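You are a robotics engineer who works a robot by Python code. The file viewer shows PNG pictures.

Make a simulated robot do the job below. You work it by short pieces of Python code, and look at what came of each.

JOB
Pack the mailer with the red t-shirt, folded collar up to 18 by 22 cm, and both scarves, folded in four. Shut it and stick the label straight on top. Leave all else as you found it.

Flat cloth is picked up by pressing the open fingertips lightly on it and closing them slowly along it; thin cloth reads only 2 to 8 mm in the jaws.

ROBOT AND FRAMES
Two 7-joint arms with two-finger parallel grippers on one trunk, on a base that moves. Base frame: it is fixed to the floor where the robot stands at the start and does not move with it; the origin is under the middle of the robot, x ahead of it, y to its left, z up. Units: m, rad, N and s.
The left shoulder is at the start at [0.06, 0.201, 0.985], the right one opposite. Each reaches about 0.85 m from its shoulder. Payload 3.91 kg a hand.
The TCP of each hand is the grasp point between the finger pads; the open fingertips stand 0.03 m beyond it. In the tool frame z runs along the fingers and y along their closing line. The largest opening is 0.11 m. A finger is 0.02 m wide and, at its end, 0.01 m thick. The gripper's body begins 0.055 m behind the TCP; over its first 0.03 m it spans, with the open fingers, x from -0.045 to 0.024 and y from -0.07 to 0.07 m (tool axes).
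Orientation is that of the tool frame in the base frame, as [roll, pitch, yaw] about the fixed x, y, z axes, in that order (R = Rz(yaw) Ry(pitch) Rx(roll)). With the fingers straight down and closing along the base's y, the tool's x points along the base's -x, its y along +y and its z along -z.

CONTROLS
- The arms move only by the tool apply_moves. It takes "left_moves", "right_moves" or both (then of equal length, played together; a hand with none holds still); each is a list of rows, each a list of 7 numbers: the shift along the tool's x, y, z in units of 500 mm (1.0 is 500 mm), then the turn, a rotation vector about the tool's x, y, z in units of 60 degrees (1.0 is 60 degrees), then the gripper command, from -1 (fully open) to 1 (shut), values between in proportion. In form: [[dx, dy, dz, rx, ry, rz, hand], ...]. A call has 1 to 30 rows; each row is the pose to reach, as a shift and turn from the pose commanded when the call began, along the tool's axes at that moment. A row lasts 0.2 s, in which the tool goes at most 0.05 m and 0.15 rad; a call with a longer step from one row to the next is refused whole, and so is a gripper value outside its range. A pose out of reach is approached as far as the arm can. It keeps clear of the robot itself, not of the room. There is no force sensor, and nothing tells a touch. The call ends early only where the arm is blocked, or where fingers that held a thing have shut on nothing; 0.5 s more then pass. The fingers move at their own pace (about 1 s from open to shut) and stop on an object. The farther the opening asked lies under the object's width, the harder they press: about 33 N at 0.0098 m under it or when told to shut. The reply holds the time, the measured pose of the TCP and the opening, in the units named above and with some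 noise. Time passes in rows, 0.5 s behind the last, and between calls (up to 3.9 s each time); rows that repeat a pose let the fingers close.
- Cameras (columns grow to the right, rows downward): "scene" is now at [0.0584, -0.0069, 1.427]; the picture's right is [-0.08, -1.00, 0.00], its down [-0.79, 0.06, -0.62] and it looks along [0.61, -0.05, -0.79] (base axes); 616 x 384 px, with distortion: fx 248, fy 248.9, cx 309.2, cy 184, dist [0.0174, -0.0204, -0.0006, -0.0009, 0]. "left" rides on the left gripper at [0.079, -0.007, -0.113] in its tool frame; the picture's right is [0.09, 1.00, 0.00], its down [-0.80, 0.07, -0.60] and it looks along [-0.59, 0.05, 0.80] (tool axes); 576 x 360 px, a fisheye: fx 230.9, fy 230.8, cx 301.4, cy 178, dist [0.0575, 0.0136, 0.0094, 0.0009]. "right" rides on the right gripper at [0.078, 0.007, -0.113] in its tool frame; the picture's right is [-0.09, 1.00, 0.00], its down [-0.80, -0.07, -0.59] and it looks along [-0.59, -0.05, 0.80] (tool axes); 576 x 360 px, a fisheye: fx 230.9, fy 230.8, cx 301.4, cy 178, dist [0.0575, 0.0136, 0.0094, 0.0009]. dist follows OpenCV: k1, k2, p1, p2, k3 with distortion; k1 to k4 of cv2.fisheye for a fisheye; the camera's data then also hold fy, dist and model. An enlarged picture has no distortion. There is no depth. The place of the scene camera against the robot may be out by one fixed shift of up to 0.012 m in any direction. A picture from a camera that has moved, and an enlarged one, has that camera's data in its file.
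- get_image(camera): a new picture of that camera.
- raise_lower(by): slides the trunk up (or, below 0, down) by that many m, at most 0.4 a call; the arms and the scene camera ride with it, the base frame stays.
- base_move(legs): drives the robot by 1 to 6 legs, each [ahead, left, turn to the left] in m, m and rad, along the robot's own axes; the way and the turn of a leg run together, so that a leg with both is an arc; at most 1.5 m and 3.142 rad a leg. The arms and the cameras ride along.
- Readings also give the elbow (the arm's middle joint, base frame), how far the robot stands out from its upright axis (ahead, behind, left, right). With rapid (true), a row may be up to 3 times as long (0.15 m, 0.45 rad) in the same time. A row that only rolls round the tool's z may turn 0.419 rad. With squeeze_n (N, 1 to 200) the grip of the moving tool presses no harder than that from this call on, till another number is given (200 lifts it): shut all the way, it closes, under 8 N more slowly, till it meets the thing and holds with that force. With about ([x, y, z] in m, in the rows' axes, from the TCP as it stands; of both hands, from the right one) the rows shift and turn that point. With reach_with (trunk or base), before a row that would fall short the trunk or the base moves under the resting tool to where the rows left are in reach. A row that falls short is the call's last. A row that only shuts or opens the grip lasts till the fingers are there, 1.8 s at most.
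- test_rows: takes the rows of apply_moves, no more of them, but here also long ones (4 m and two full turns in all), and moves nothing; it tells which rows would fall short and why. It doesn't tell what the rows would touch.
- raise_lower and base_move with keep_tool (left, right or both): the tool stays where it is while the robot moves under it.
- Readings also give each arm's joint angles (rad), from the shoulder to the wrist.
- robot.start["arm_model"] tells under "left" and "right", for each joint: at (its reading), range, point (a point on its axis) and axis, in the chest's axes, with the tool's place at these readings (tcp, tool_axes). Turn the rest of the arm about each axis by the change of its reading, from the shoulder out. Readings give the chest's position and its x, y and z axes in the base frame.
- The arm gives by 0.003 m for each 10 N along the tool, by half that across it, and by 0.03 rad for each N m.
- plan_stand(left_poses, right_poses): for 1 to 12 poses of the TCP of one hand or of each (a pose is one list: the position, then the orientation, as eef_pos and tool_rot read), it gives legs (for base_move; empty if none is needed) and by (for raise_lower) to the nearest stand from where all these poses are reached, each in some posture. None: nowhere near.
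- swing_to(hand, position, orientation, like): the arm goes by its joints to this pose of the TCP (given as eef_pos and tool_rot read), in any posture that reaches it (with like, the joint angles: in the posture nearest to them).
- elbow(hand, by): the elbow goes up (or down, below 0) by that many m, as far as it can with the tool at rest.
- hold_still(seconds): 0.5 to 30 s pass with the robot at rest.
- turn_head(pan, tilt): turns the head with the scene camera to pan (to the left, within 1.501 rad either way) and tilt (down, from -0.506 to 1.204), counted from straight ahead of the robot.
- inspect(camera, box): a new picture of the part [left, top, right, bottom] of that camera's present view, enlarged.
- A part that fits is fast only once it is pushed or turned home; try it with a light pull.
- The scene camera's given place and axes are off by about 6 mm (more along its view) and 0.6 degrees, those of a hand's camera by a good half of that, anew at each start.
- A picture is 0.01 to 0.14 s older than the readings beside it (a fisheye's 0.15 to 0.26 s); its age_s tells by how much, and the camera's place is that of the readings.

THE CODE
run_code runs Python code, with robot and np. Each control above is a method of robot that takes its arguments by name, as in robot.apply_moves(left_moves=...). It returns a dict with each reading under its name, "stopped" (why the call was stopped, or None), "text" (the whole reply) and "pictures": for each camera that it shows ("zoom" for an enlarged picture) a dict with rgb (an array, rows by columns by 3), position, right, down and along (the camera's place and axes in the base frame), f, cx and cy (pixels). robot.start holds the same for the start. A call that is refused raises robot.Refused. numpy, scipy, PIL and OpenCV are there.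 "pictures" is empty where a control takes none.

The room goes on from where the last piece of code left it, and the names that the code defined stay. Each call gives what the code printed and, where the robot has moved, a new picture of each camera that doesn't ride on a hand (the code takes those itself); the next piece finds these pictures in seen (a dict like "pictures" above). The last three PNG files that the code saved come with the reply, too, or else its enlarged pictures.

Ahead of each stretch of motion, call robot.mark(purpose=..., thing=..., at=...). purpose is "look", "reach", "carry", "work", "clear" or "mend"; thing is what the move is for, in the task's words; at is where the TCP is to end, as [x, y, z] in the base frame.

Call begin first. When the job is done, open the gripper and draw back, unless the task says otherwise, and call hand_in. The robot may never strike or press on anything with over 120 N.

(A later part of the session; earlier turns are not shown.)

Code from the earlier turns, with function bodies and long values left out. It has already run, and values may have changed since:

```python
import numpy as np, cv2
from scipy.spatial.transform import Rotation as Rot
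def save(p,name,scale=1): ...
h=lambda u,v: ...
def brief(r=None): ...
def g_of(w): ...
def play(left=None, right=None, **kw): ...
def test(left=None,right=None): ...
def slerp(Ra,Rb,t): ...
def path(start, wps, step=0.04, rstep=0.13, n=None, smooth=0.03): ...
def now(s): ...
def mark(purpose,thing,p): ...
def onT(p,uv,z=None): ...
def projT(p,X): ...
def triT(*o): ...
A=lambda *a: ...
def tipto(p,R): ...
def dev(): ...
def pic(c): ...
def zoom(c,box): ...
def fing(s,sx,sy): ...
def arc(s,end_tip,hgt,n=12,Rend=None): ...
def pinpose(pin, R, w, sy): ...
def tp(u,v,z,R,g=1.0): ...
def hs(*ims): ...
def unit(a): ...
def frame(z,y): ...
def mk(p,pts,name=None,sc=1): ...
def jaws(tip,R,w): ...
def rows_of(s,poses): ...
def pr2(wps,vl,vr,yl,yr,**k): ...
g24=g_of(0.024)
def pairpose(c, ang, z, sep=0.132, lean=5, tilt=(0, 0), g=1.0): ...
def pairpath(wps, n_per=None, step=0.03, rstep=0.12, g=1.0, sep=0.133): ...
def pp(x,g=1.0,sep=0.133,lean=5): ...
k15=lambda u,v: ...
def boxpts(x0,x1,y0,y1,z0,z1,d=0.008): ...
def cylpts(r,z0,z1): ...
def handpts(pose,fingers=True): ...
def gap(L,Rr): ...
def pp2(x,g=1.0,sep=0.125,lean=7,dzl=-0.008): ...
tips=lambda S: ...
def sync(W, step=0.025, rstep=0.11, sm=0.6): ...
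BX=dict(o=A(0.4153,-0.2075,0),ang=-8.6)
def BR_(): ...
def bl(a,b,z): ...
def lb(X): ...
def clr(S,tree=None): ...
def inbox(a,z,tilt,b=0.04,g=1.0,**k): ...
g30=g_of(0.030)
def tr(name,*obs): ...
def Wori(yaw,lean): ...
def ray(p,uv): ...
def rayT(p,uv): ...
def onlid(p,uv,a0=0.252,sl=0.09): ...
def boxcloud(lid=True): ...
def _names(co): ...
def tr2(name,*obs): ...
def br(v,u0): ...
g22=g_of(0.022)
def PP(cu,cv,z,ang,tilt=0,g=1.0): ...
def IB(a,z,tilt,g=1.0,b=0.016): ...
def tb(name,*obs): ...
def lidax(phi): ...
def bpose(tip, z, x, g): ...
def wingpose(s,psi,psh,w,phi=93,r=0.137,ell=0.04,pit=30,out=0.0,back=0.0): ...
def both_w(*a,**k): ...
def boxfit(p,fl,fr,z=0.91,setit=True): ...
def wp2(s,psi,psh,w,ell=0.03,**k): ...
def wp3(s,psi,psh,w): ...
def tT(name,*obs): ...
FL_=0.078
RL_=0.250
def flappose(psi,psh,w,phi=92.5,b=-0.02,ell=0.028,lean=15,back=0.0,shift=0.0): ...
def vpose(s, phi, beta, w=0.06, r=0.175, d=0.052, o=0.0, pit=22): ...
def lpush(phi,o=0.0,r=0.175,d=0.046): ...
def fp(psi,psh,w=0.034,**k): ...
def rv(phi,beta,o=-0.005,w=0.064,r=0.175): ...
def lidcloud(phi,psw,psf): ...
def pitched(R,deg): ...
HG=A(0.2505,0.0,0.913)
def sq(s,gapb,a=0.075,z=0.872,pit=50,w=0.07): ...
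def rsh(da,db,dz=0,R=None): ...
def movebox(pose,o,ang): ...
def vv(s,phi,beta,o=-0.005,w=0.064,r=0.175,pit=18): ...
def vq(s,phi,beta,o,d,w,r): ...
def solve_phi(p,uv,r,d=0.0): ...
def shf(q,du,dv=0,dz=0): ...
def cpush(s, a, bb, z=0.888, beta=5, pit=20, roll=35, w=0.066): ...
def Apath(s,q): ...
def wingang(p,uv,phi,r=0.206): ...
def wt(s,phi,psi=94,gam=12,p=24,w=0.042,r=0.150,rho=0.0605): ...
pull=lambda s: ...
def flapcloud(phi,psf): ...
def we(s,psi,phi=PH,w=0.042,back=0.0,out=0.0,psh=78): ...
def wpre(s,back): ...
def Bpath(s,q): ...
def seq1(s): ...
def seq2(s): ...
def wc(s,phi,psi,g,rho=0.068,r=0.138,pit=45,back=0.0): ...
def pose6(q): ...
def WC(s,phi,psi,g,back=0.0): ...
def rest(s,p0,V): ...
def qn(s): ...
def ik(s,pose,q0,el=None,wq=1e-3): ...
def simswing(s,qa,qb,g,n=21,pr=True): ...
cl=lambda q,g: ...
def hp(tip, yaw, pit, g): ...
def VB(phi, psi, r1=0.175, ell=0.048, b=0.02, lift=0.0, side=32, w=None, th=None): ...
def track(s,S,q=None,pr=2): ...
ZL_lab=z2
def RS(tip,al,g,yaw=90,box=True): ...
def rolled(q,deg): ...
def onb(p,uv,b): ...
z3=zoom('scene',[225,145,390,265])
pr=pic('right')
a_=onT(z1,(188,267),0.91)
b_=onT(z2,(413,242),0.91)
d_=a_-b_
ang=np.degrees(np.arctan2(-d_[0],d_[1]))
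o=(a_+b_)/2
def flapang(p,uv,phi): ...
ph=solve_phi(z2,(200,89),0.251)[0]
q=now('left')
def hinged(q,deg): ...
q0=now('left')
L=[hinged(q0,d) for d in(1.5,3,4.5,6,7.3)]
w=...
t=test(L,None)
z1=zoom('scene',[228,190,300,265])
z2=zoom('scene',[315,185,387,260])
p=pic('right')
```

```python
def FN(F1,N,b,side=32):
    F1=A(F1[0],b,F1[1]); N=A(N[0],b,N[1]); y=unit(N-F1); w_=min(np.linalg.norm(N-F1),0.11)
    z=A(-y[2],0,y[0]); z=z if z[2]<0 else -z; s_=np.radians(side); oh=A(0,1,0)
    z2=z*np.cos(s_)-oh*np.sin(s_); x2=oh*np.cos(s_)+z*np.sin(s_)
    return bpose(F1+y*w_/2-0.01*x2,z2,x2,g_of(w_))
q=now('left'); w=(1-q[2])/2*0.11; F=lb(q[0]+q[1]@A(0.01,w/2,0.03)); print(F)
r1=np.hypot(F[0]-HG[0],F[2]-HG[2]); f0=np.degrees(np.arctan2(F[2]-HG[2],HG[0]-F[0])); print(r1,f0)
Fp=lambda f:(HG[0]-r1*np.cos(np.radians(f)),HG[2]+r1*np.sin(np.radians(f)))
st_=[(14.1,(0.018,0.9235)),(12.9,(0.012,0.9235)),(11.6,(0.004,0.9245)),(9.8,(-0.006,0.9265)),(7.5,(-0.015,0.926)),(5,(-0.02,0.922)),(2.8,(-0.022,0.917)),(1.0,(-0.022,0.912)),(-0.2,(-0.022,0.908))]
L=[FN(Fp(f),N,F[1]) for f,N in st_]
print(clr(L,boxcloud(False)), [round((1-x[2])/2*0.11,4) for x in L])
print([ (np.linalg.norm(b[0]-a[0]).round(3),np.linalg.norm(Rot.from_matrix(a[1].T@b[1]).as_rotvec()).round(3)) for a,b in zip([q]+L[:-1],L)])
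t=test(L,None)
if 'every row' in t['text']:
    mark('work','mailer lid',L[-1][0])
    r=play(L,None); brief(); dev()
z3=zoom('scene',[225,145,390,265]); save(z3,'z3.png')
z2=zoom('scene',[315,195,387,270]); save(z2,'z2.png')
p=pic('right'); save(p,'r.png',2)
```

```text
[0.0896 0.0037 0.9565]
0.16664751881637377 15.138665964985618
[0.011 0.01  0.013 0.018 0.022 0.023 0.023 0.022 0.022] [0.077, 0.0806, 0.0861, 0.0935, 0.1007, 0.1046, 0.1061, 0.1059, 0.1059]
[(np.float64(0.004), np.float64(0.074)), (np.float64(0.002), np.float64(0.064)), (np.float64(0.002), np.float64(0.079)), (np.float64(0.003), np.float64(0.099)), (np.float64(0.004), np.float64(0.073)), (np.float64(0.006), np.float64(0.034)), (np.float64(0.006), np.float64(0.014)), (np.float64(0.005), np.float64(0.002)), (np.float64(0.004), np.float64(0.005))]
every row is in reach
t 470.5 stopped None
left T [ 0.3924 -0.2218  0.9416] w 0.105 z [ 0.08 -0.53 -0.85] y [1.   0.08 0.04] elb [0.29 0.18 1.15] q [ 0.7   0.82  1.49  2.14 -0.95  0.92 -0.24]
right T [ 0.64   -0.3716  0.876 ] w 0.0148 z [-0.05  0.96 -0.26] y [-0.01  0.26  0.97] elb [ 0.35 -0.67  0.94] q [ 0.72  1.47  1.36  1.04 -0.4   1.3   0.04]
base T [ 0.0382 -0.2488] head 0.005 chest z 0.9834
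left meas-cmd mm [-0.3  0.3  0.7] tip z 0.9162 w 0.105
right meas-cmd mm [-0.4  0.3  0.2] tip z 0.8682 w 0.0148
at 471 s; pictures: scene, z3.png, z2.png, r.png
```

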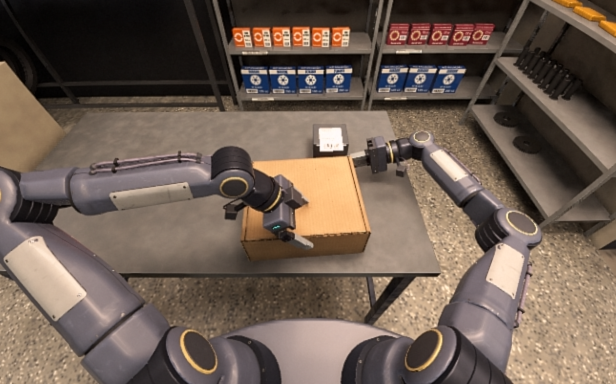

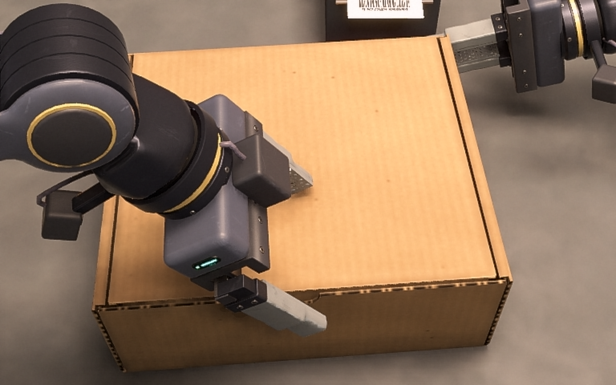

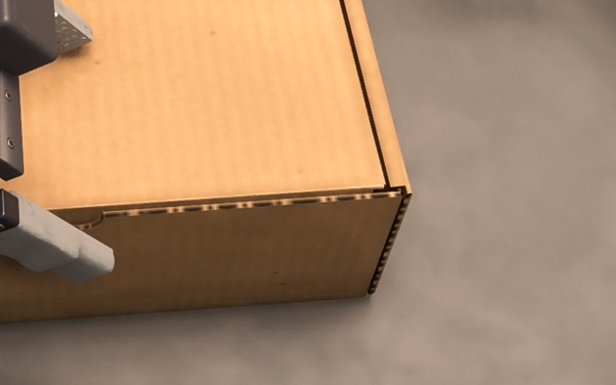

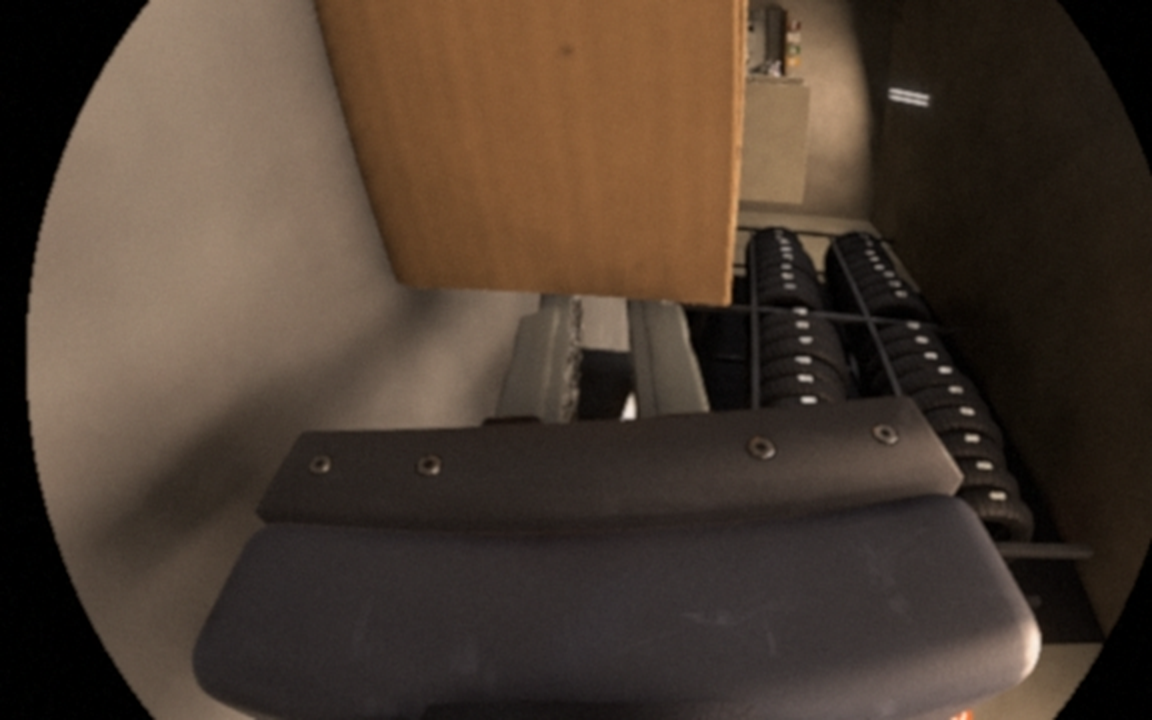

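```python
zr0=zoom('right',[330,0,410,160]); save(zr0,'z0.png')
q=now('left'); L=[shf(q,0,0,-0.0018),shf(q,0,0,-0.0035)]
mark('work','mailer lid',L[-1][0])
r=play(L,None); brief(); dev()
zr1=zoom('right',[330,0,410,160]); save(zr1,'z1.png')
z2=zoom('scene',[315,195,387,270]); save(z2,'z2.png')
```

```text
t 471.2 stopped None
left T [ 0.3924 -0.2218  0.938 ] w 0.1047 z [ 0.08 -0.53 -0.85] y [1.   0.09 0.04] elb [0.29 0.18 1.14] q [ 0.7   0.82  1.48  2.14 -0.96  0.91 -0.24]
right T [ 0.6401 -0.3716  0.876 ] w 0.0148 z [-0.05  0.96 -0.26] y [-0.01  0.26  0.97] elb [ 0.35 -0.67  0.94] q [ 0.72  1.47  1.36  1.04 -0.4   1.3   0.04]
base T [ 0.0382 -0.2488] head 0.005 chest z 0.9834
left meas-cmd mm [-0.3  0.3  0.6] tip z 0.9126 w 0.1047
right meas-cmd mm [-0.3  0.3  0.2] tip z 0.8682 w 0.0148
at 471 s; pictures: scene, z0.png, z1.png, z2.png
```

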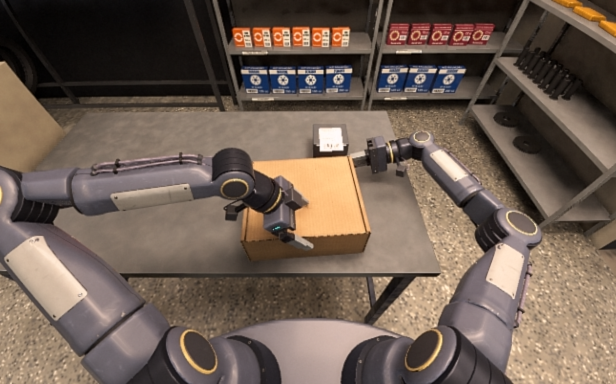

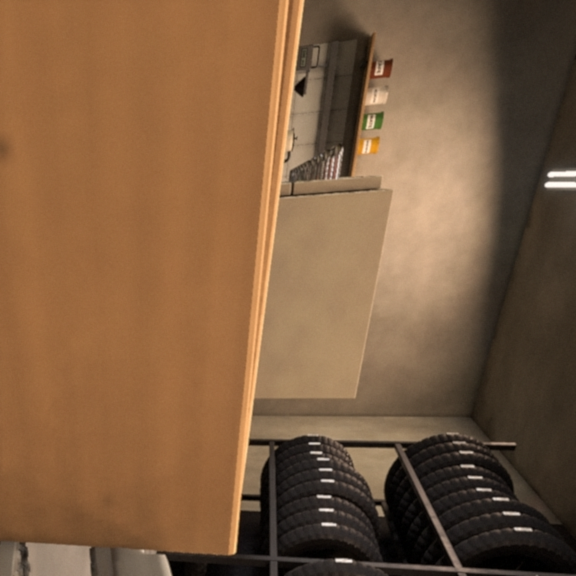

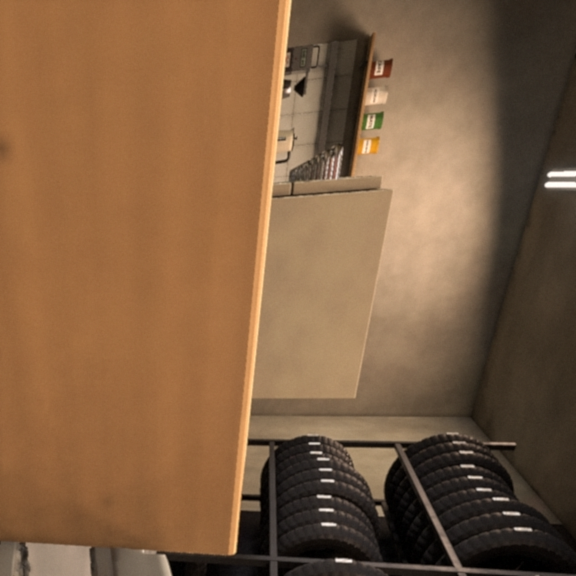

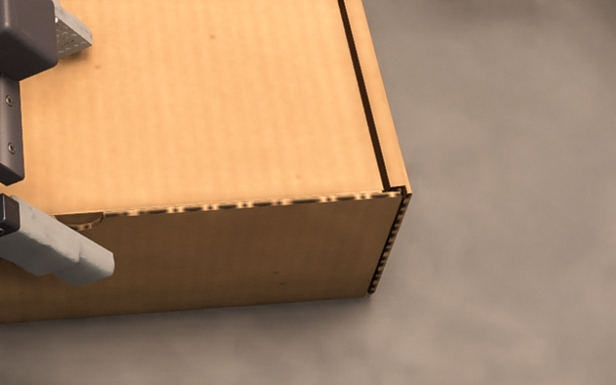

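```python
zs=zoom('scene',[305,118,355,162]); save(zs,'z0.png')
save(ZL_lab,'z1.png',2)
zl=zoom('left',[400,40,540,140]); save(zl,'z2.png')
```

```text
at 471 s; pictures: z0.png, z1.png, z2.png
```

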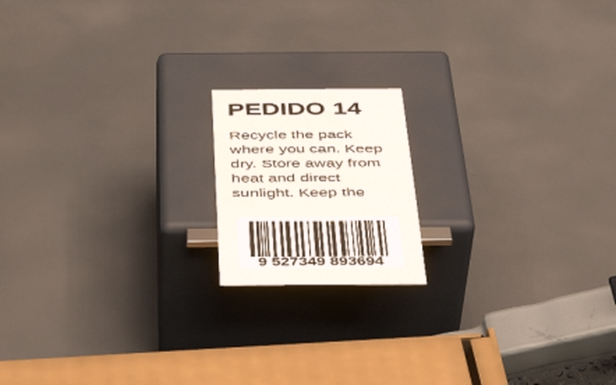

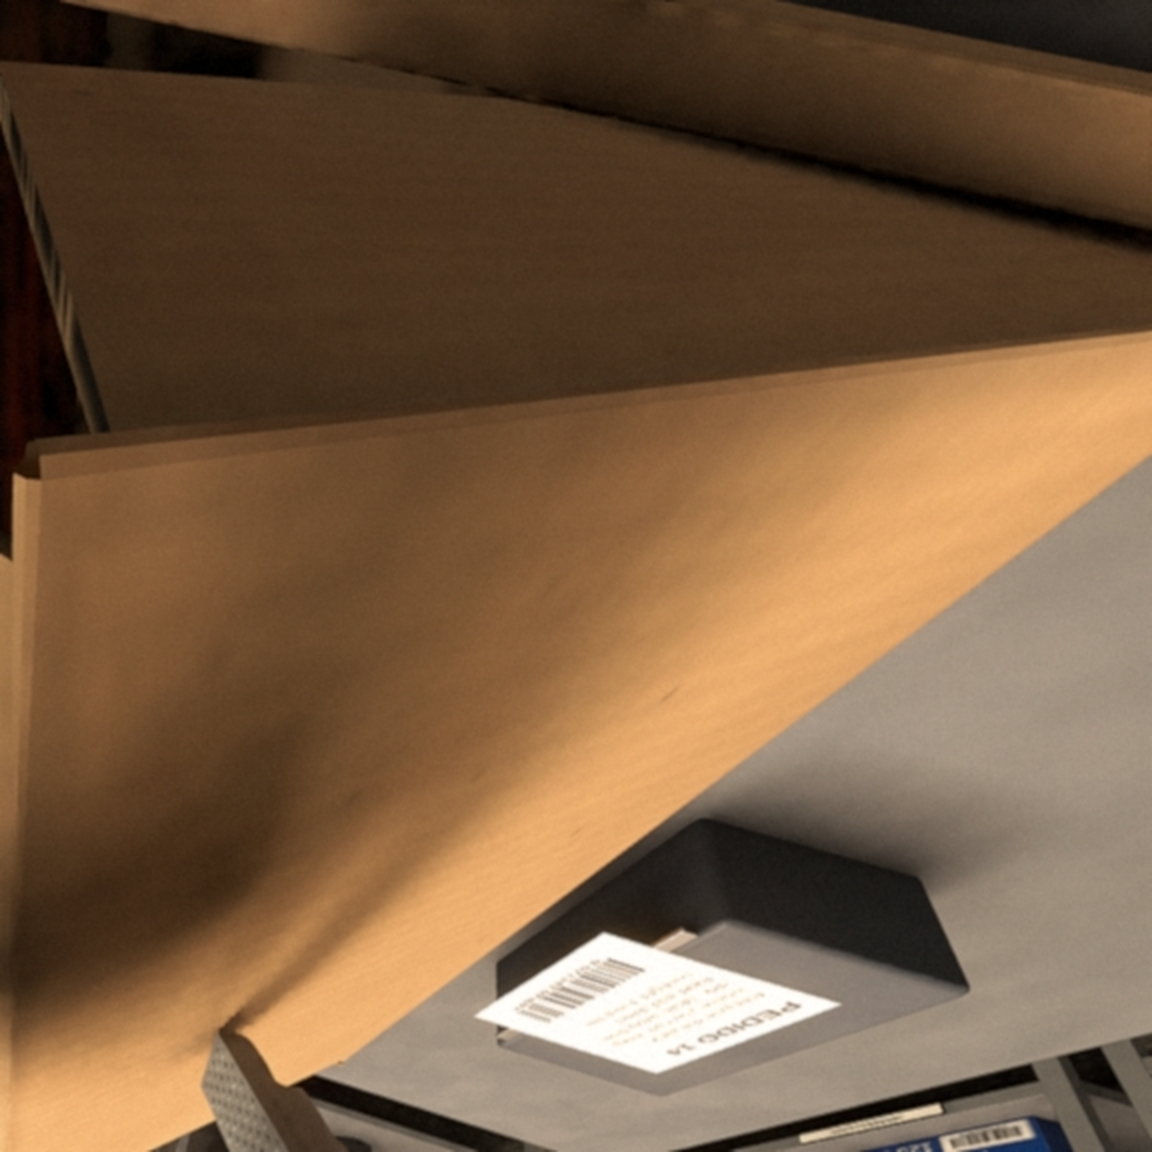

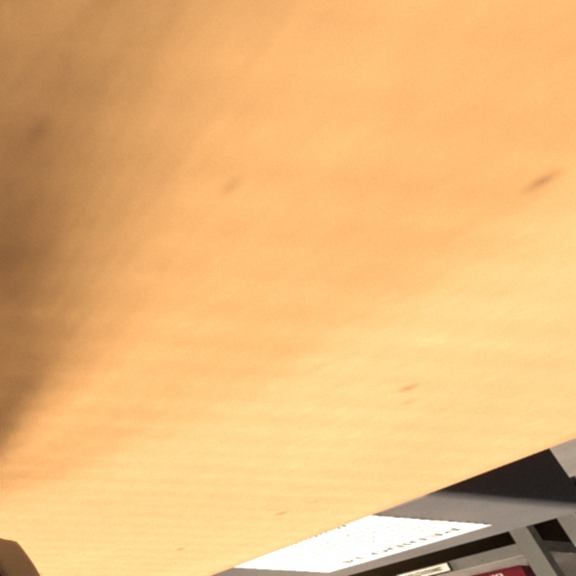

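```python
LC={}
for n,a,b in(('FL',(219,285),(607,933)),('FR',(427,284),(475,1016)),('BL',(211,89),(840,1004)),('BR',(401,88),(656,1073)),('lipL front',(187,243),(683,929)),('lipR front',(452,240),(498,1040))):
    X,e=triT((zs,a),(ZL_lab,h(*b))); LC[n]=X; print(n,X.round(4),e, onT(zs,a,0.876).round(4))
print(np.linalg.norm(LC['FL']-LC['BL']),np.linalg.norm(LC['FL']-LC['FR']))
print('block front top',onT(zs,(163,226),0.875).round(4),onT(zs,(472,224),0.875).round(4))
print(now('right')[0],tips([now('right')]))
```

```text
FL [ 0.6851 -0.275   0.8788] [0.0007, 0.0007] [ 0.6871 -0.275   0.876 ]
FR [ 0.686  -0.3513  0.8778] [0.0005, 0.0005] [ 0.6873 -0.3515  0.876 ]
BL [ 0.7936 -0.2746  0.8823] [0.0002, 0.0002] [ 0.8021 -0.2749  0.876 ]
BR [ 0.7959 -0.3502  0.8807] [0.0001, 0.0001] [ 0.8022 -0.3512  0.876 ]
lipL front [ 0.7079 -0.2636  0.8784] [0.0003, 0.0003] [ 0.7102 -0.2636  0.876 ]
lipR front [ 0.7099 -0.3627  0.8792] [0.0014, 0.0014] [ 0.7113 -0.363   0.876 ]
0.10849622902505655 0.0762812849570912
block front top [ 0.7209 -0.2548  0.875 ] [ 0.7214 -0.3716  0.875 ]
[ 0.6404 -0.3719  0.8758] [[ 0.6391 -0.3429  0.868 ]]
at 471 s; pictures: none, as the robot has not moved
```

```python
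def LP(a,b,z,w,side=25,lean=0):
    # left hand above the lid: lowest tip corner height z, closing line along the box's a axis
    s_=np.radians(side); l_=np.radians(lean); zz=A(np.sin(l_),0,-np.cos(l_)); oh=A(0,1,0)
    z2=zz*np.cos(s_)-oh*np.sin(s_); x2=oh*np.cos(s_)+zz*np.sin(s_)
    return bpose(A(a,b,z)-0.01*x2,z2,x2,g_of(w))
q=now('left')
wl=[shf(q,0,0,0.012),shf(q,0.008,0.004,0.035),LP(0.10,0.045,0.975,0.05,32)]
PRE=RS((0.694,-0.378,0.8785),6,g30,90,False)
qr=now('right')
wr=[shf(qr,0.008,-0.012,0.001),(tipto(A(0.665,-0.374,0.874),slerp(qr[1],PRE[1],0.5)),slerp(qr[1],PRE[1],0.5),g24),PRE]
L,Rr=sync(list(zip(wl,wr)),step=0.02,rstep=0.08)
print(len(L),[round(float(handpts(x)[:,2].min()),3) for x in Rr],clr(Rr,boxcloud(False)))
t=test(L,Rr)
if 'every row' in t['text']:
    mark('reach','label',PRE[0])
    r=play(L,Rr); brief(); dev()
z3=zoom('scene',[225,115,400,265]); save(z3,'z3.png')
pr=pic('right'); save(pr,'r.png',2)
zr=zoom('right',[240,80,370,210]); save(zr,'z1.png')
```

```text
7 [0.823, 0.821, 0.82, 0.82, 0.819, 0.818, 0.818] [0.012 0.023 0.033 0.039 0.045 0.052 0.058]
every row is in reach
t 473.1 stopped None
left T [ 0.4589 -0.1748  1.0062] w 0.0498 z [ 0.04 -0.53 -0.85] y [1.   0.08 0.  ] elb [0.28 0.2  1.13] q [ 0.75  0.85  1.59  1.81 -0.79  1.23 -0.5 ]
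right T [ 0.6933 -0.4072  0.882 ] w 0.0297 z [-0.    0.99 -0.11] y [-0.    0.11  0.99] elb [ 0.38 -0.63  0.93] q [ 0.59  1.55  1.41  0.61 -0.31  1.52 -0.06]
base T [ 0.0382 -0.2488] head 0.005 chest z 0.9838
left meas-cmd mm [-0.5  0.3  0.5] tip z 0.9807 w 0.0498
right meas-cmd mm [-0.7  0.6  0.4] tip z 0.8788 w 0.0297
at 473 s; pictures: scene, z3.png, r.png, z1.png
```

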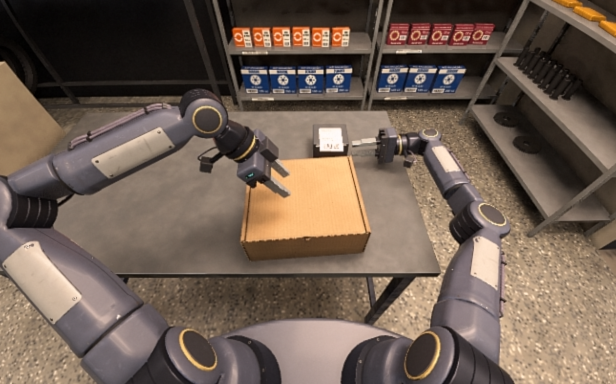

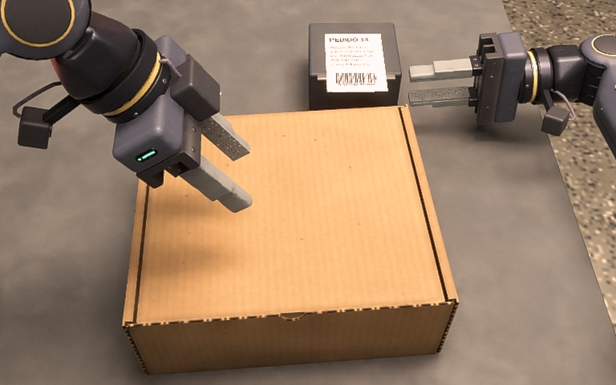

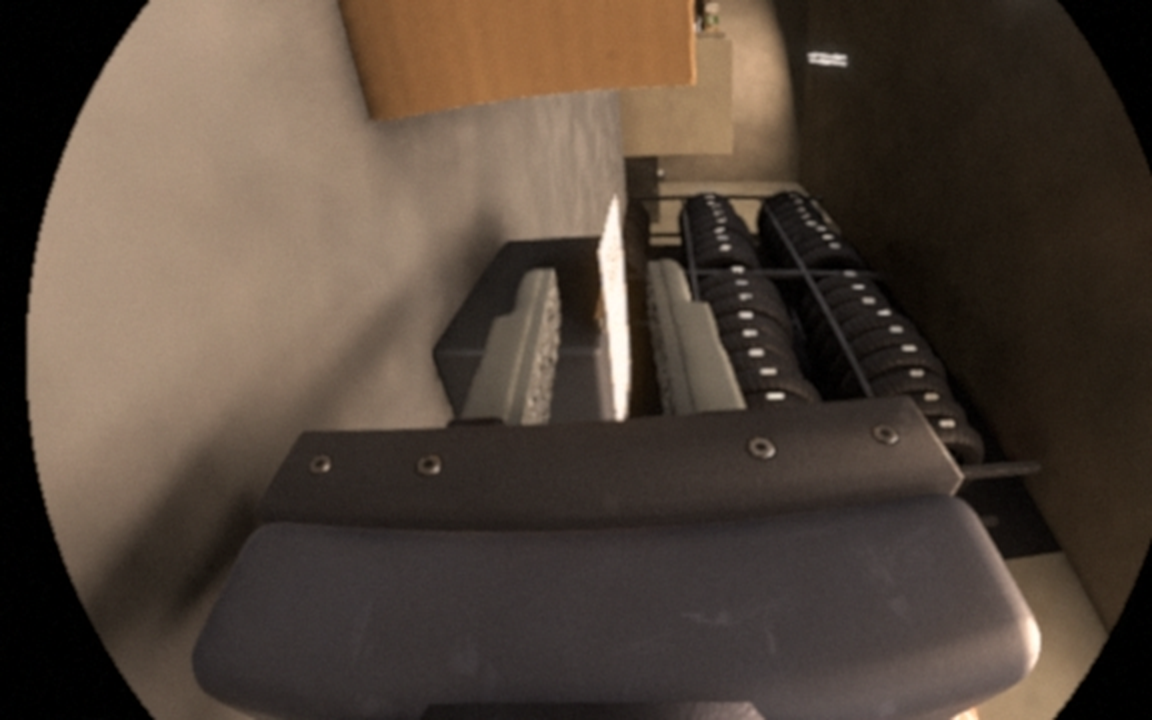

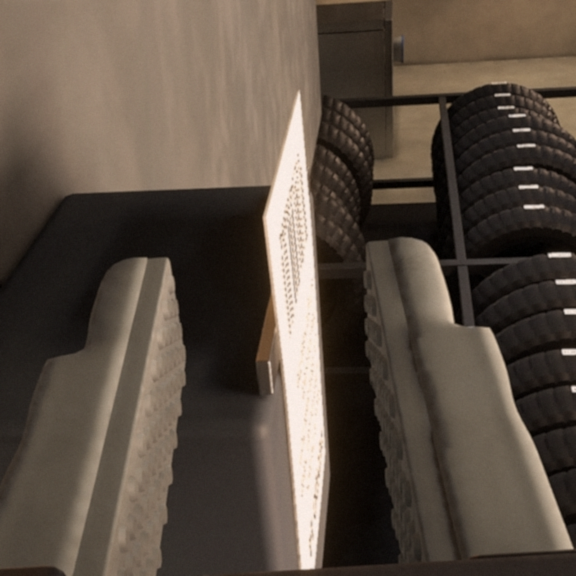

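```python
for n,a,b,c in(('FL',(219,285),(607,933),(299,91)),('FR',(427,284),(475,1016),(265,219)),('lipR front',(452,240),(498,1040),(265,360))):
    X,e=triT((zs,a),(zr,c)); X2,e2=triT((ZL_lab,h(*b)),(zr,c)); print(n,X.round(4),e,X2.round(4),e2)
def onv(p,uv,v):
    o,d=rayT(p,uv); return o+d*(v-o[1])/d[1]
print('FR',onv(zr,(265,219),-0.3513).round(4),'lip',onv(zr,(262,361),-0.363).round(4),onv(zr,(266,393),-0.363).round(4),'BR',onv(zr,(308,565),-0.351).round(4))
q=now('right'); w=0.0297
for sy in(-1,1):
    X=q[0]+q[1]@A(0.01,sy*w/2,0.03); print(X.round(4),projT(zr,X))
print('tips seen',onv(zr,(168,259),-0.3795).round(4),onv(zr,(366,242),-0.3765).round(4))
```

```text
FL [ 0.6878 -0.275   0.8753] [0.0, 0.0] [ 0.6877 -0.2772  0.876 ] [0.0007, 0.0007]
FR [ 0.6875 -0.3516  0.8755] [0.0002, 0.0002] [ 0.6873 -0.3529  0.876 ] [0.0006, 0.0006]
lipR front [ 0.7114 -0.3629  0.8749] [0.0007, 0.0007] [ 0.7115 -0.3645  0.8764] [0.0023, 0.0023]
FR [ 0.6875 -0.3513  0.8753] lip [ 0.711  -0.363   0.8738] [ 0.7183 -0.363   0.8739] BR [ 0.7765 -0.351   0.8773]
[ 0.684  -0.3796  0.8637] [171.9047 275.1177]
[ 0.684  -0.3764  0.8933] [357.4658 259.9192]
tips seen [ 0.6811 -0.3795  0.8636] [ 0.6809 -0.3765  0.8947]
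at 473 s; pictures: none, as the robot has not moved
```

```python
G0=RS((0.698,-0.326,0.8745),3.5,g22,90,False)
Rr=path(now('right'),[RS((0.6975,-0.355,0.876),4,g24,90,False),G0],step=0.018,smooth=0.008)
Rr+= [cl(G0,1.0)]*2
t=test(None,Rr)
if 'every row' in t['text']:
    mark('reach','label',G0[0])
    r=play(None,Rr); brief(); dev()
z3=zoom('scene',[300,115,400,175]); save(z3,'z3.png')
zr=zoom('right',[240,80,370,210]); save(zr,'z1.png')
```

```text
every row is in reach
t 475.0 stopped None
left T [ 0.4592 -0.1746  1.006 ] w 0.0498 z [ 0.04 -0.53 -0.85] y [ 1.    0.08 -0.  ] elb [0.28 0.2  1.13] q [ 0.74  0.85  1.59  1.81 -0.79  1.23 -0.5 ]
right T [ 0.6982 -0.3556  0.8769] w 0.0 z [-0.    1.   -0.06] y [-0.01  0.06  1.  ] elb [ 0.39 -0.61  0.92] q [ 0.54  1.6   1.4   0.66 -0.28  1.42 -0.08]
base T [ 0.0382 -0.2488] head 0.005 chest z 0.9838
left meas-cmd mm [-0.2  0.5  0.3] tip z 0.9805 w 0.0498
right meas-cmd mm [0.2 0.3 0.6] tip z 0.8751 w 0.0
at 475 s; pictures: scene, z3.png, z1.png
```

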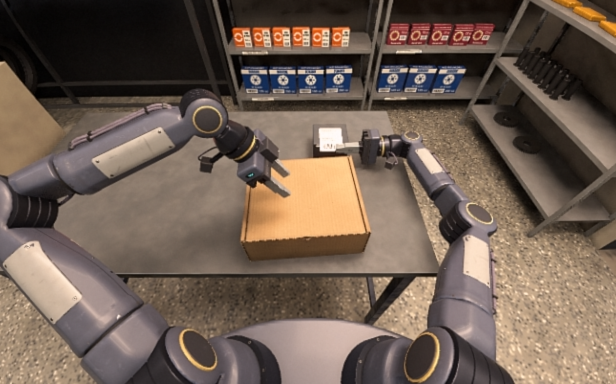

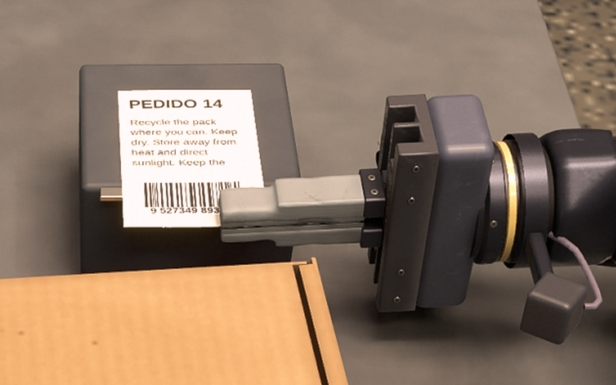

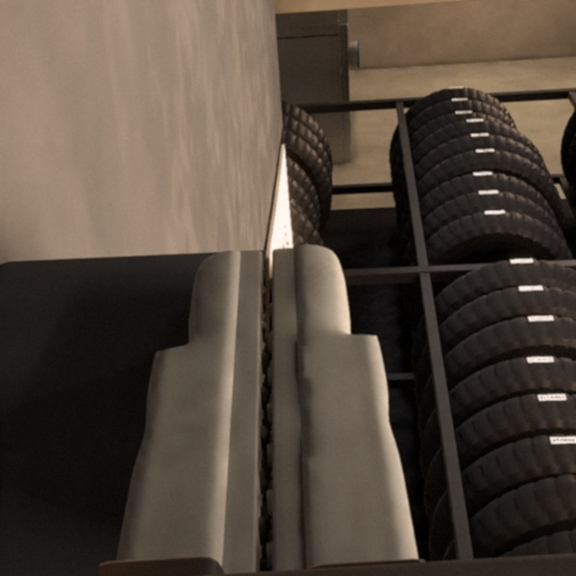

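```python
q=now('right')
Rr=[shf(q,-0.003,0,0.002),shf(q,-0.008,0,0.006),shf(q,-0.014,0,0.013),shf(q,-0.021,0,0.024),shf(q,-0.028,0,0.04)]
mark('carry','label',Rr[-1][0])
r=play(None,Rr); brief(); dev()
z3=zoom('scene',[300,115,400,175]); save(z3,'z3.png')
pl=pic('left'); save(pl,'l.png',2)
zr=zoom('right',[240,80,370,210]); save(zr,'z1.png')
```

```text
t 476.5 stopped None
left T [ 0.4593 -0.1748  1.0059] w 0.0498 z [ 0.04 -0.53 -0.85] y [ 1.    0.08 -0.  ] elb [0.28 0.2  1.13] q [ 0.74  0.85  1.58  1.81 -0.79  1.23 -0.5 ]
right T [ 0.67   -0.3554  0.9162] w 0.0 z [ 0.    1.   -0.06] y [-0.    0.06  1.  ] elb [ 0.37 -0.64  0.93] q [ 0.66  1.53  1.44  0.92 -0.3   1.3   0.03]
base T [ 0.0382 -0.2488] head 0.005 chest z 0.9843
left meas-cmd mm [-0.2  0.4  0.2] tip z 0.9804 w 0.0498
right meas-cmd mm [ 0.   0.6 -0.1] tip z 0.9143 w 0.0
at 476 s; pictures: scene, z3.png, l.png, z1.png
```

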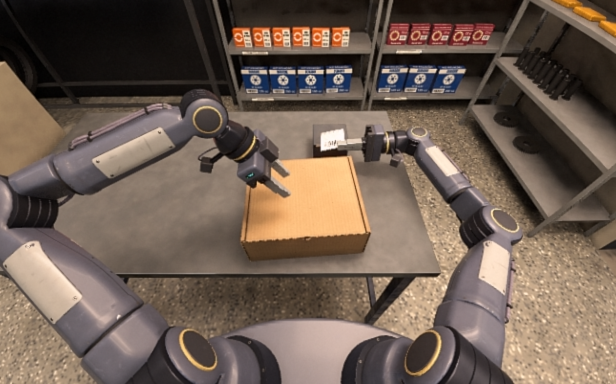

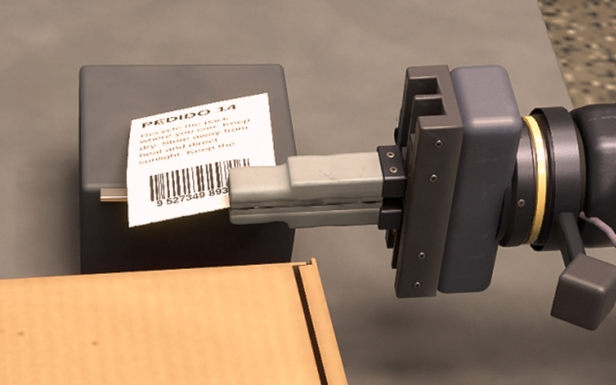

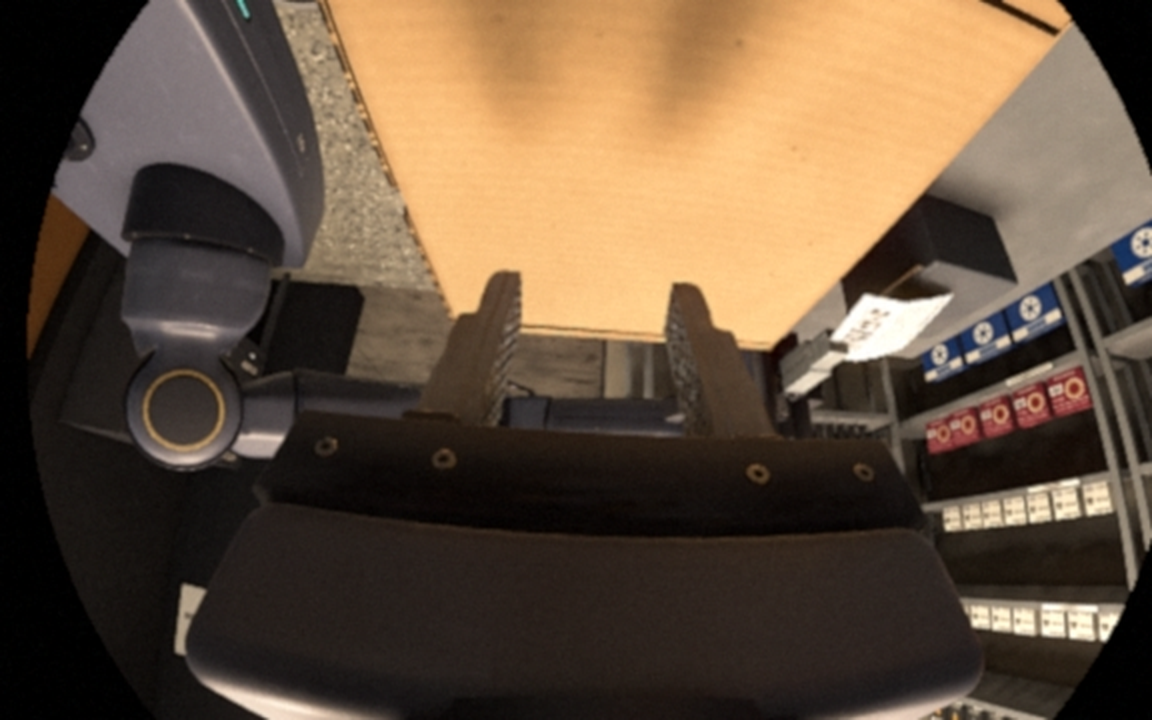

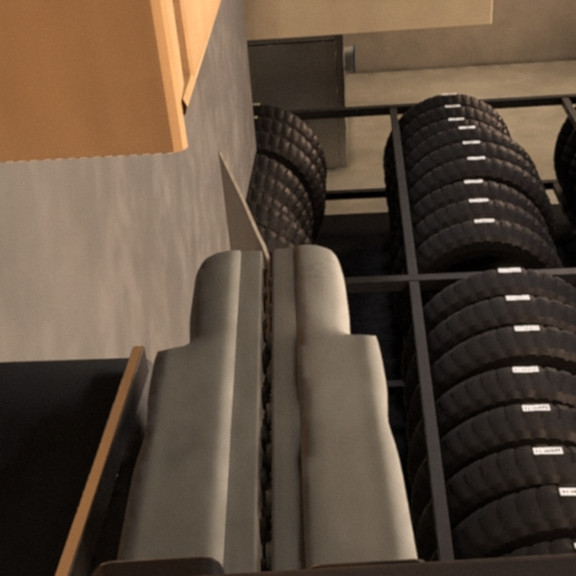

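```python
zl=zoom('left',[400,125,500,195]); save(zl,'z1.png',2)
zs2=zoom('scene',[305,118,355,162]); save(zs2,'z0.png',2)
```

```text
at 476 s; pictures: z1.png, z0.png
```

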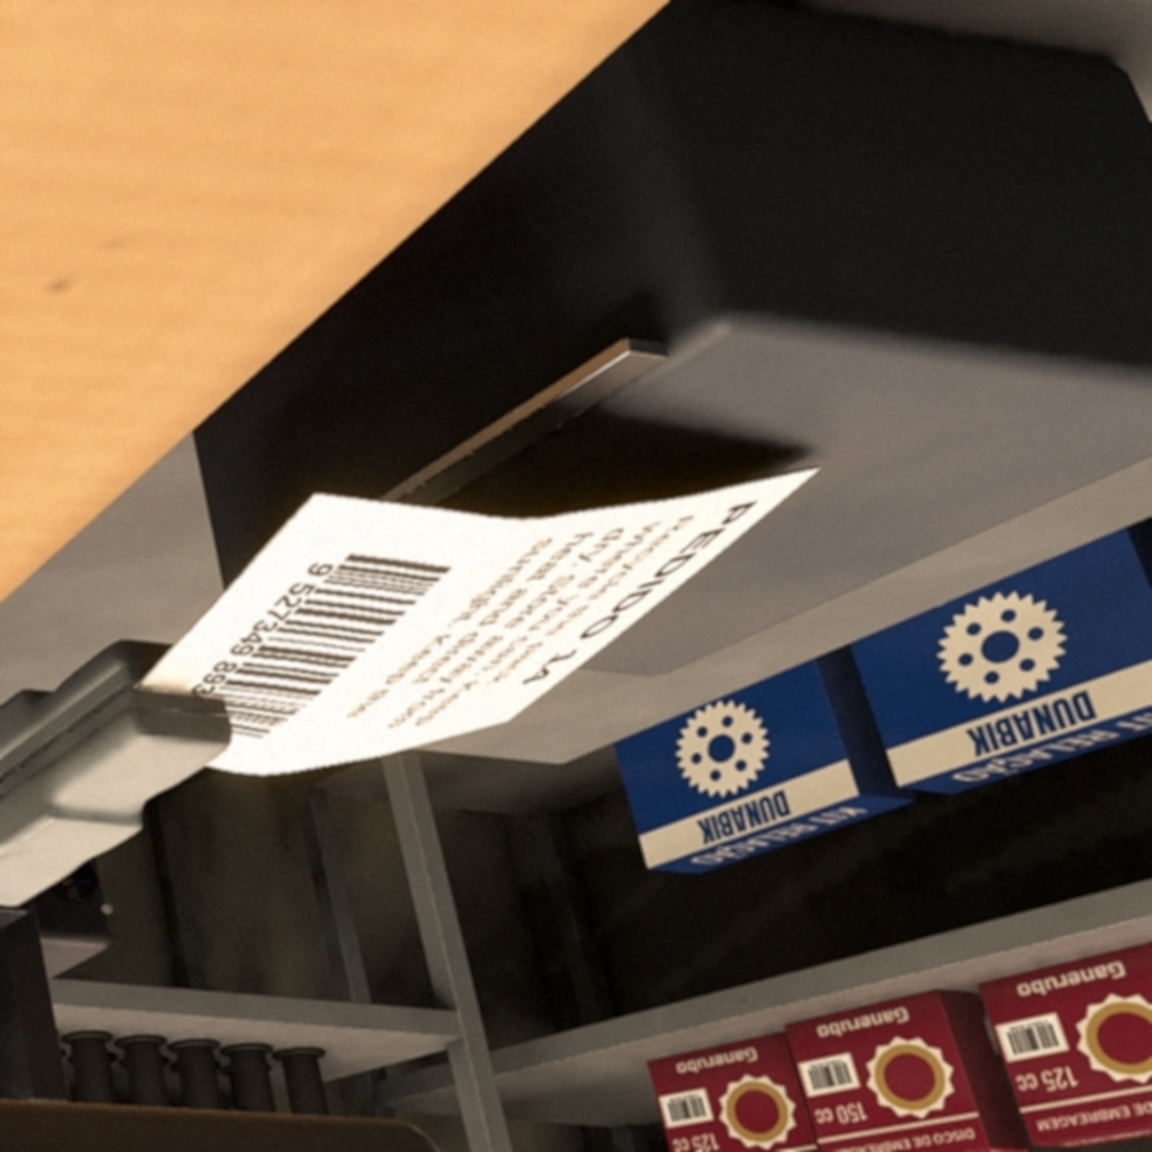

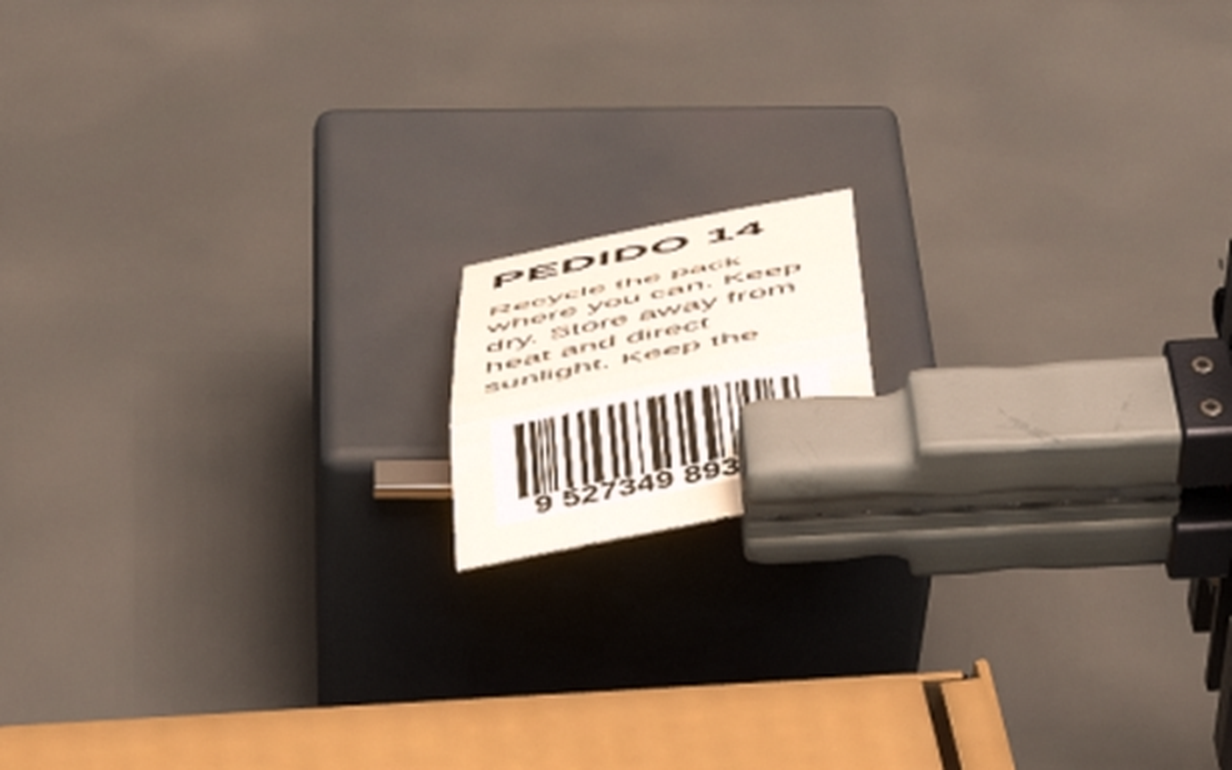

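```python
q=now('right'); LH={}
for n,a,b in(('FL',(457,572),(314,493)),('BL',(464,265),(820,467)),('BR',(852,188),(509,721)),('midL',(450,422),(523,518)),('front at finger',(741,515),(140,682)),('P',(494,272),(755,503)),('4',(762,230),(527,683))):
    X,e=triT((zs2,h(*a)),(zl,h(*b))); LH[n]=(X-q[0])@q[1]; print(n,X.round(4),e,'tool',LH[n].round(4))
print(q[0],tips([q]))
print('FL by right cam',triT((zs2,h(457,572)),(zr,(220,152))))
```

```text
FL [ 0.6576 -0.2766  0.903 ] [0.0008, 0.0008] tool [ 0.0124 -0.0085  0.08  ]
BL [ 0.7663 -0.2823  0.8815] [0.002, 0.002] tool [-0.0963 -0.0302  0.0756]
BR [ 0.7673 -0.3559  0.8994] [0.0015, 0.0015] tool [-0.0973 -0.0169  0.001 ]
midL [ 0.6959 -0.2767  0.9033] [0.0014, 0.0014] tool [-0.0259 -0.0082  0.0799]
front at finger [ 0.6587 -0.3254  0.9149] [0.0008, 0.0008] tool [0.0113 0.0005 0.0306]
P [ 0.7572 -0.2876  0.887 ] [0.0021, 0.0021] tool [-0.0872 -0.0251  0.07  ]
4 [ 0.7543 -0.3377  0.9   ] [0.0014, 0.0014] tool [-0.0843 -0.0152  0.0193]
[ 0.67   -0.3559  0.9163] [[ 0.67   -0.326   0.9145]]
FL by right cam (array([ 0.6598, -0.2766,  0.9017]), [0.0002, 0.0002])
at 476 s; pictures: none, as the robot has not moved
```

```python
z1=zoom('scene',[228,190,300,265]); z2=zoom('scene',[315,195,387,270]); z4=zoom('scene',[235,150,380,245])
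save(z1,'z1.png'); save(z2,'z2.png'); save(z4,'z4.png',2)
def RL(a,b,z,al=12,roll=10.8,g=1.0,yaw=90):
    q=RS((a,b,z),al,g,yaw); tip=q[0]+0.03*q[1][:,2]
    R=q[1]@Rot.from_rotvec([0,0,np.radians(-roll)]).as_matrix(); return (tipto(tip,R),R,g)
LH['FL'][1]=-0.0092
x=RL(0.0795,-0.072,0.93)
for n in LH: print(n,lb(x[0]+x[1]@LH[n]).round(4))
print(clr([x],boxcloud(False)),lb(x[0]),[lb(p_).round(4) for p_ in handpts(x)[np.argsort(handpts(x)[:,2])[:1]]])
H=np.array([lb(p_) for p_ in handpts(x)]); m=H[:,1]>-0.152; print('lowest over box',H[m][:,2].min())
```

```text
FL [ 0.069  -0.0255  0.9085]
BL [ 0.1797 -0.0298  0.9091]
BR [ 0.1783 -0.1     0.9376]
midL [ 0.1065 -0.0238  0.9165]
front at finger [ 0.0683 -0.0718  0.9283]
P [ 0.1699 -0.0346  0.9136]
4 [ 0.1651 -0.0823  0.9331]
[0.014] [ 0.0795 -0.1013  0.9362] [array([ 0.069 , -0.1704,  0.876 ])]
lowest over box 0.9179917757570936
at 476 s; pictures: z1.png, z2.png, z4.png
```

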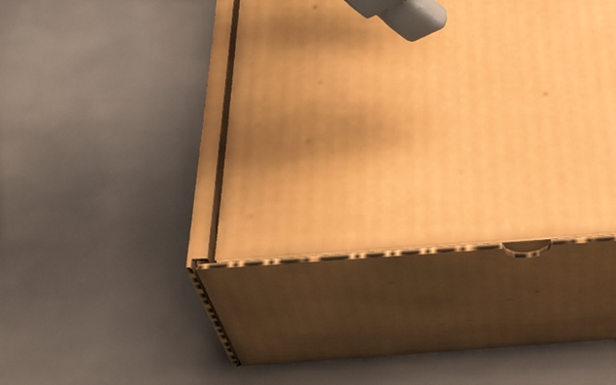

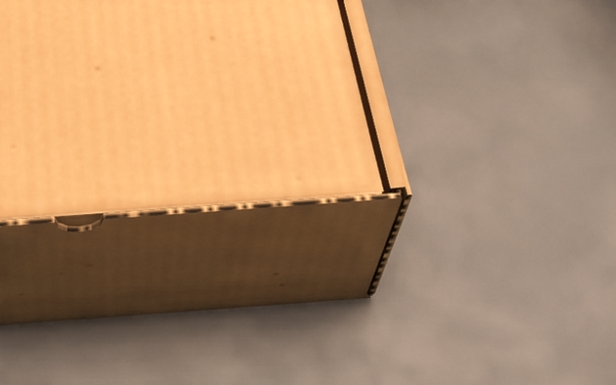

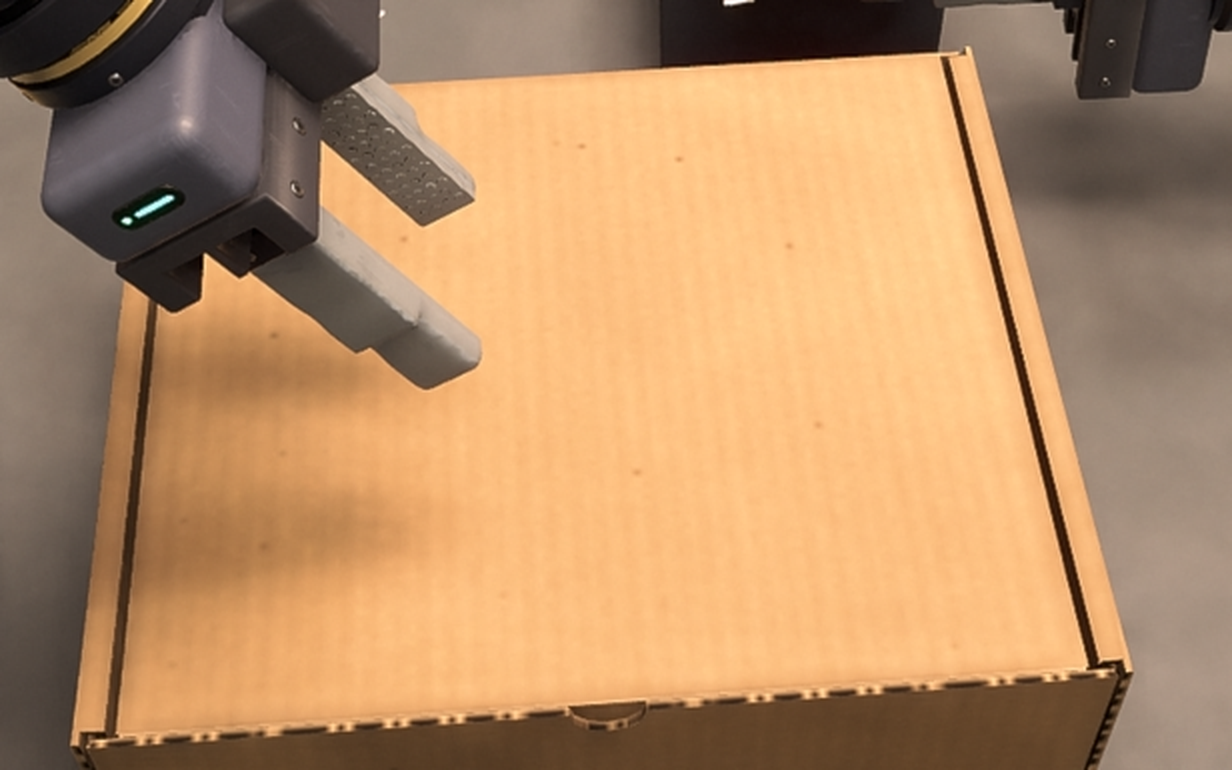

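```python
a_=onT(z1,(187,267),0.91); b_=onT(z2,(411,194),0.91); d_=a_-b_
ang=np.degrees(np.arctan2(-d_[0],d_[1])); o=(a_+b_)/2; o[2]=0; print(o.round(4),ang,np.linalg.norm(d_))
c1=onT(z4,h(946,58),0.91); c2=onT(z4,h(1093,665),0.91); print('right slit',np.degrees(np.arctan2((c1-c2)[1],(c1-c2)[0])))
c1=onT(z4,h(152,305),0.91); c2=onT(z4,h(112,735),0.91); print('left slit',np.degrees(np.arctan2((c1-c2)[1],(c1-c2)[0])))
BX['o']=o+A(0.002,0,0); BX['ang']=ang
q=now('right'); HV=RL(0.0795,-0.068,0.957,yaw=91)
m1=slerp(q[1],HV[1],0.25); m2=slerp(q[1],HV[1],0.7)
wr=[(tipto(A(0.655,-0.324,0.952),m1),m1,1.0),(tipto(A(0.56,-0.31,0.97),m2),m2,1.0),HV]
Rr=path(q,wr,step=0.028,smooth=0.02)
print(len(Rr),clr(Rr,boxcloud(False)))
for x in Rr: print([lb(x[0]+x[1]@LH[n]).round(3) for n in('FL','BL')])
t=test(None,Rr)
if 'every row' in t['text']:
    mark('carry','label',HV[0])
    r=play(None,Rr); brief(); dev()
zs3=zoom('scene',[285,165,365,225]); save(zs3,'z0.png',2)
pl=pic('left'); save(pl,'l.png',2)
pr=pic('right'); save(pr,'r.png',2)
```

```text
[ 0.362  -0.2345  0.    ] 4.296051995155154 0.2999706668967901
right slit 4.006477575923061
left slit 4.501141334143328
9 [0.029 0.031 0.037 0.04  0.036 0.031 0.026 0.02  0.015]
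[array([ 0.278, -0.062,  0.925]), array([ 0.387, -0.074,  0.908])]
[array([ 0.259, -0.059,  0.939]), array([ 0.369, -0.069,  0.925])]
[array([ 0.232, -0.053,  0.943]), array([ 0.342, -0.062,  0.932])]
[array([ 0.205, -0.048,  0.947]), array([ 0.315, -0.055,  0.939])]
[array([ 0.178, -0.042,  0.95 ]), array([ 0.288, -0.048,  0.944])]
[array([ 0.151, -0.037,  0.947]), array([ 0.261, -0.042,  0.943])]
[array([ 0.123, -0.032,  0.943]), array([ 0.234, -0.036,  0.941])]
[array([ 0.096, -0.027,  0.939]), array([ 0.206, -0.03 ,  0.938])]
[array([ 0.068, -0.022,  0.935]), array([ 0.179, -0.024,  0.936])]
every row is in reach
t 478.8 stopped None
left T [ 0.4593 -0.1748  1.0061] w 0.0498 z [ 0.04 -0.53 -0.85] y [ 1.    0.08 -0.  ] elb [0.29 0.19 1.13] q [ 0.74  0.85  1.59  1.8  -0.79  1.24 -0.5 ]
right T [ 0.4506 -0.3246  0.9632] w 0.0 z [-0.09  0.98 -0.2 ] y [-0.2   0.18  0.96] elb [ 0.25 -0.75  0.97] q [ 1.08  1.29  1.52  1.91 -0.35  0.91  0.13]
base T [ 0.0382 -0.2488] head 0.005 chest z 0.981
left meas-cmd mm [-0.1  0.4  0.4] tip z 0.9806 w 0.0498
right meas-cmd mm [-0.4  0.9 -0. ] tip z 0.9571 w 0.0
at 479 s; pictures: scene, z0.png, l.png, r.png
```

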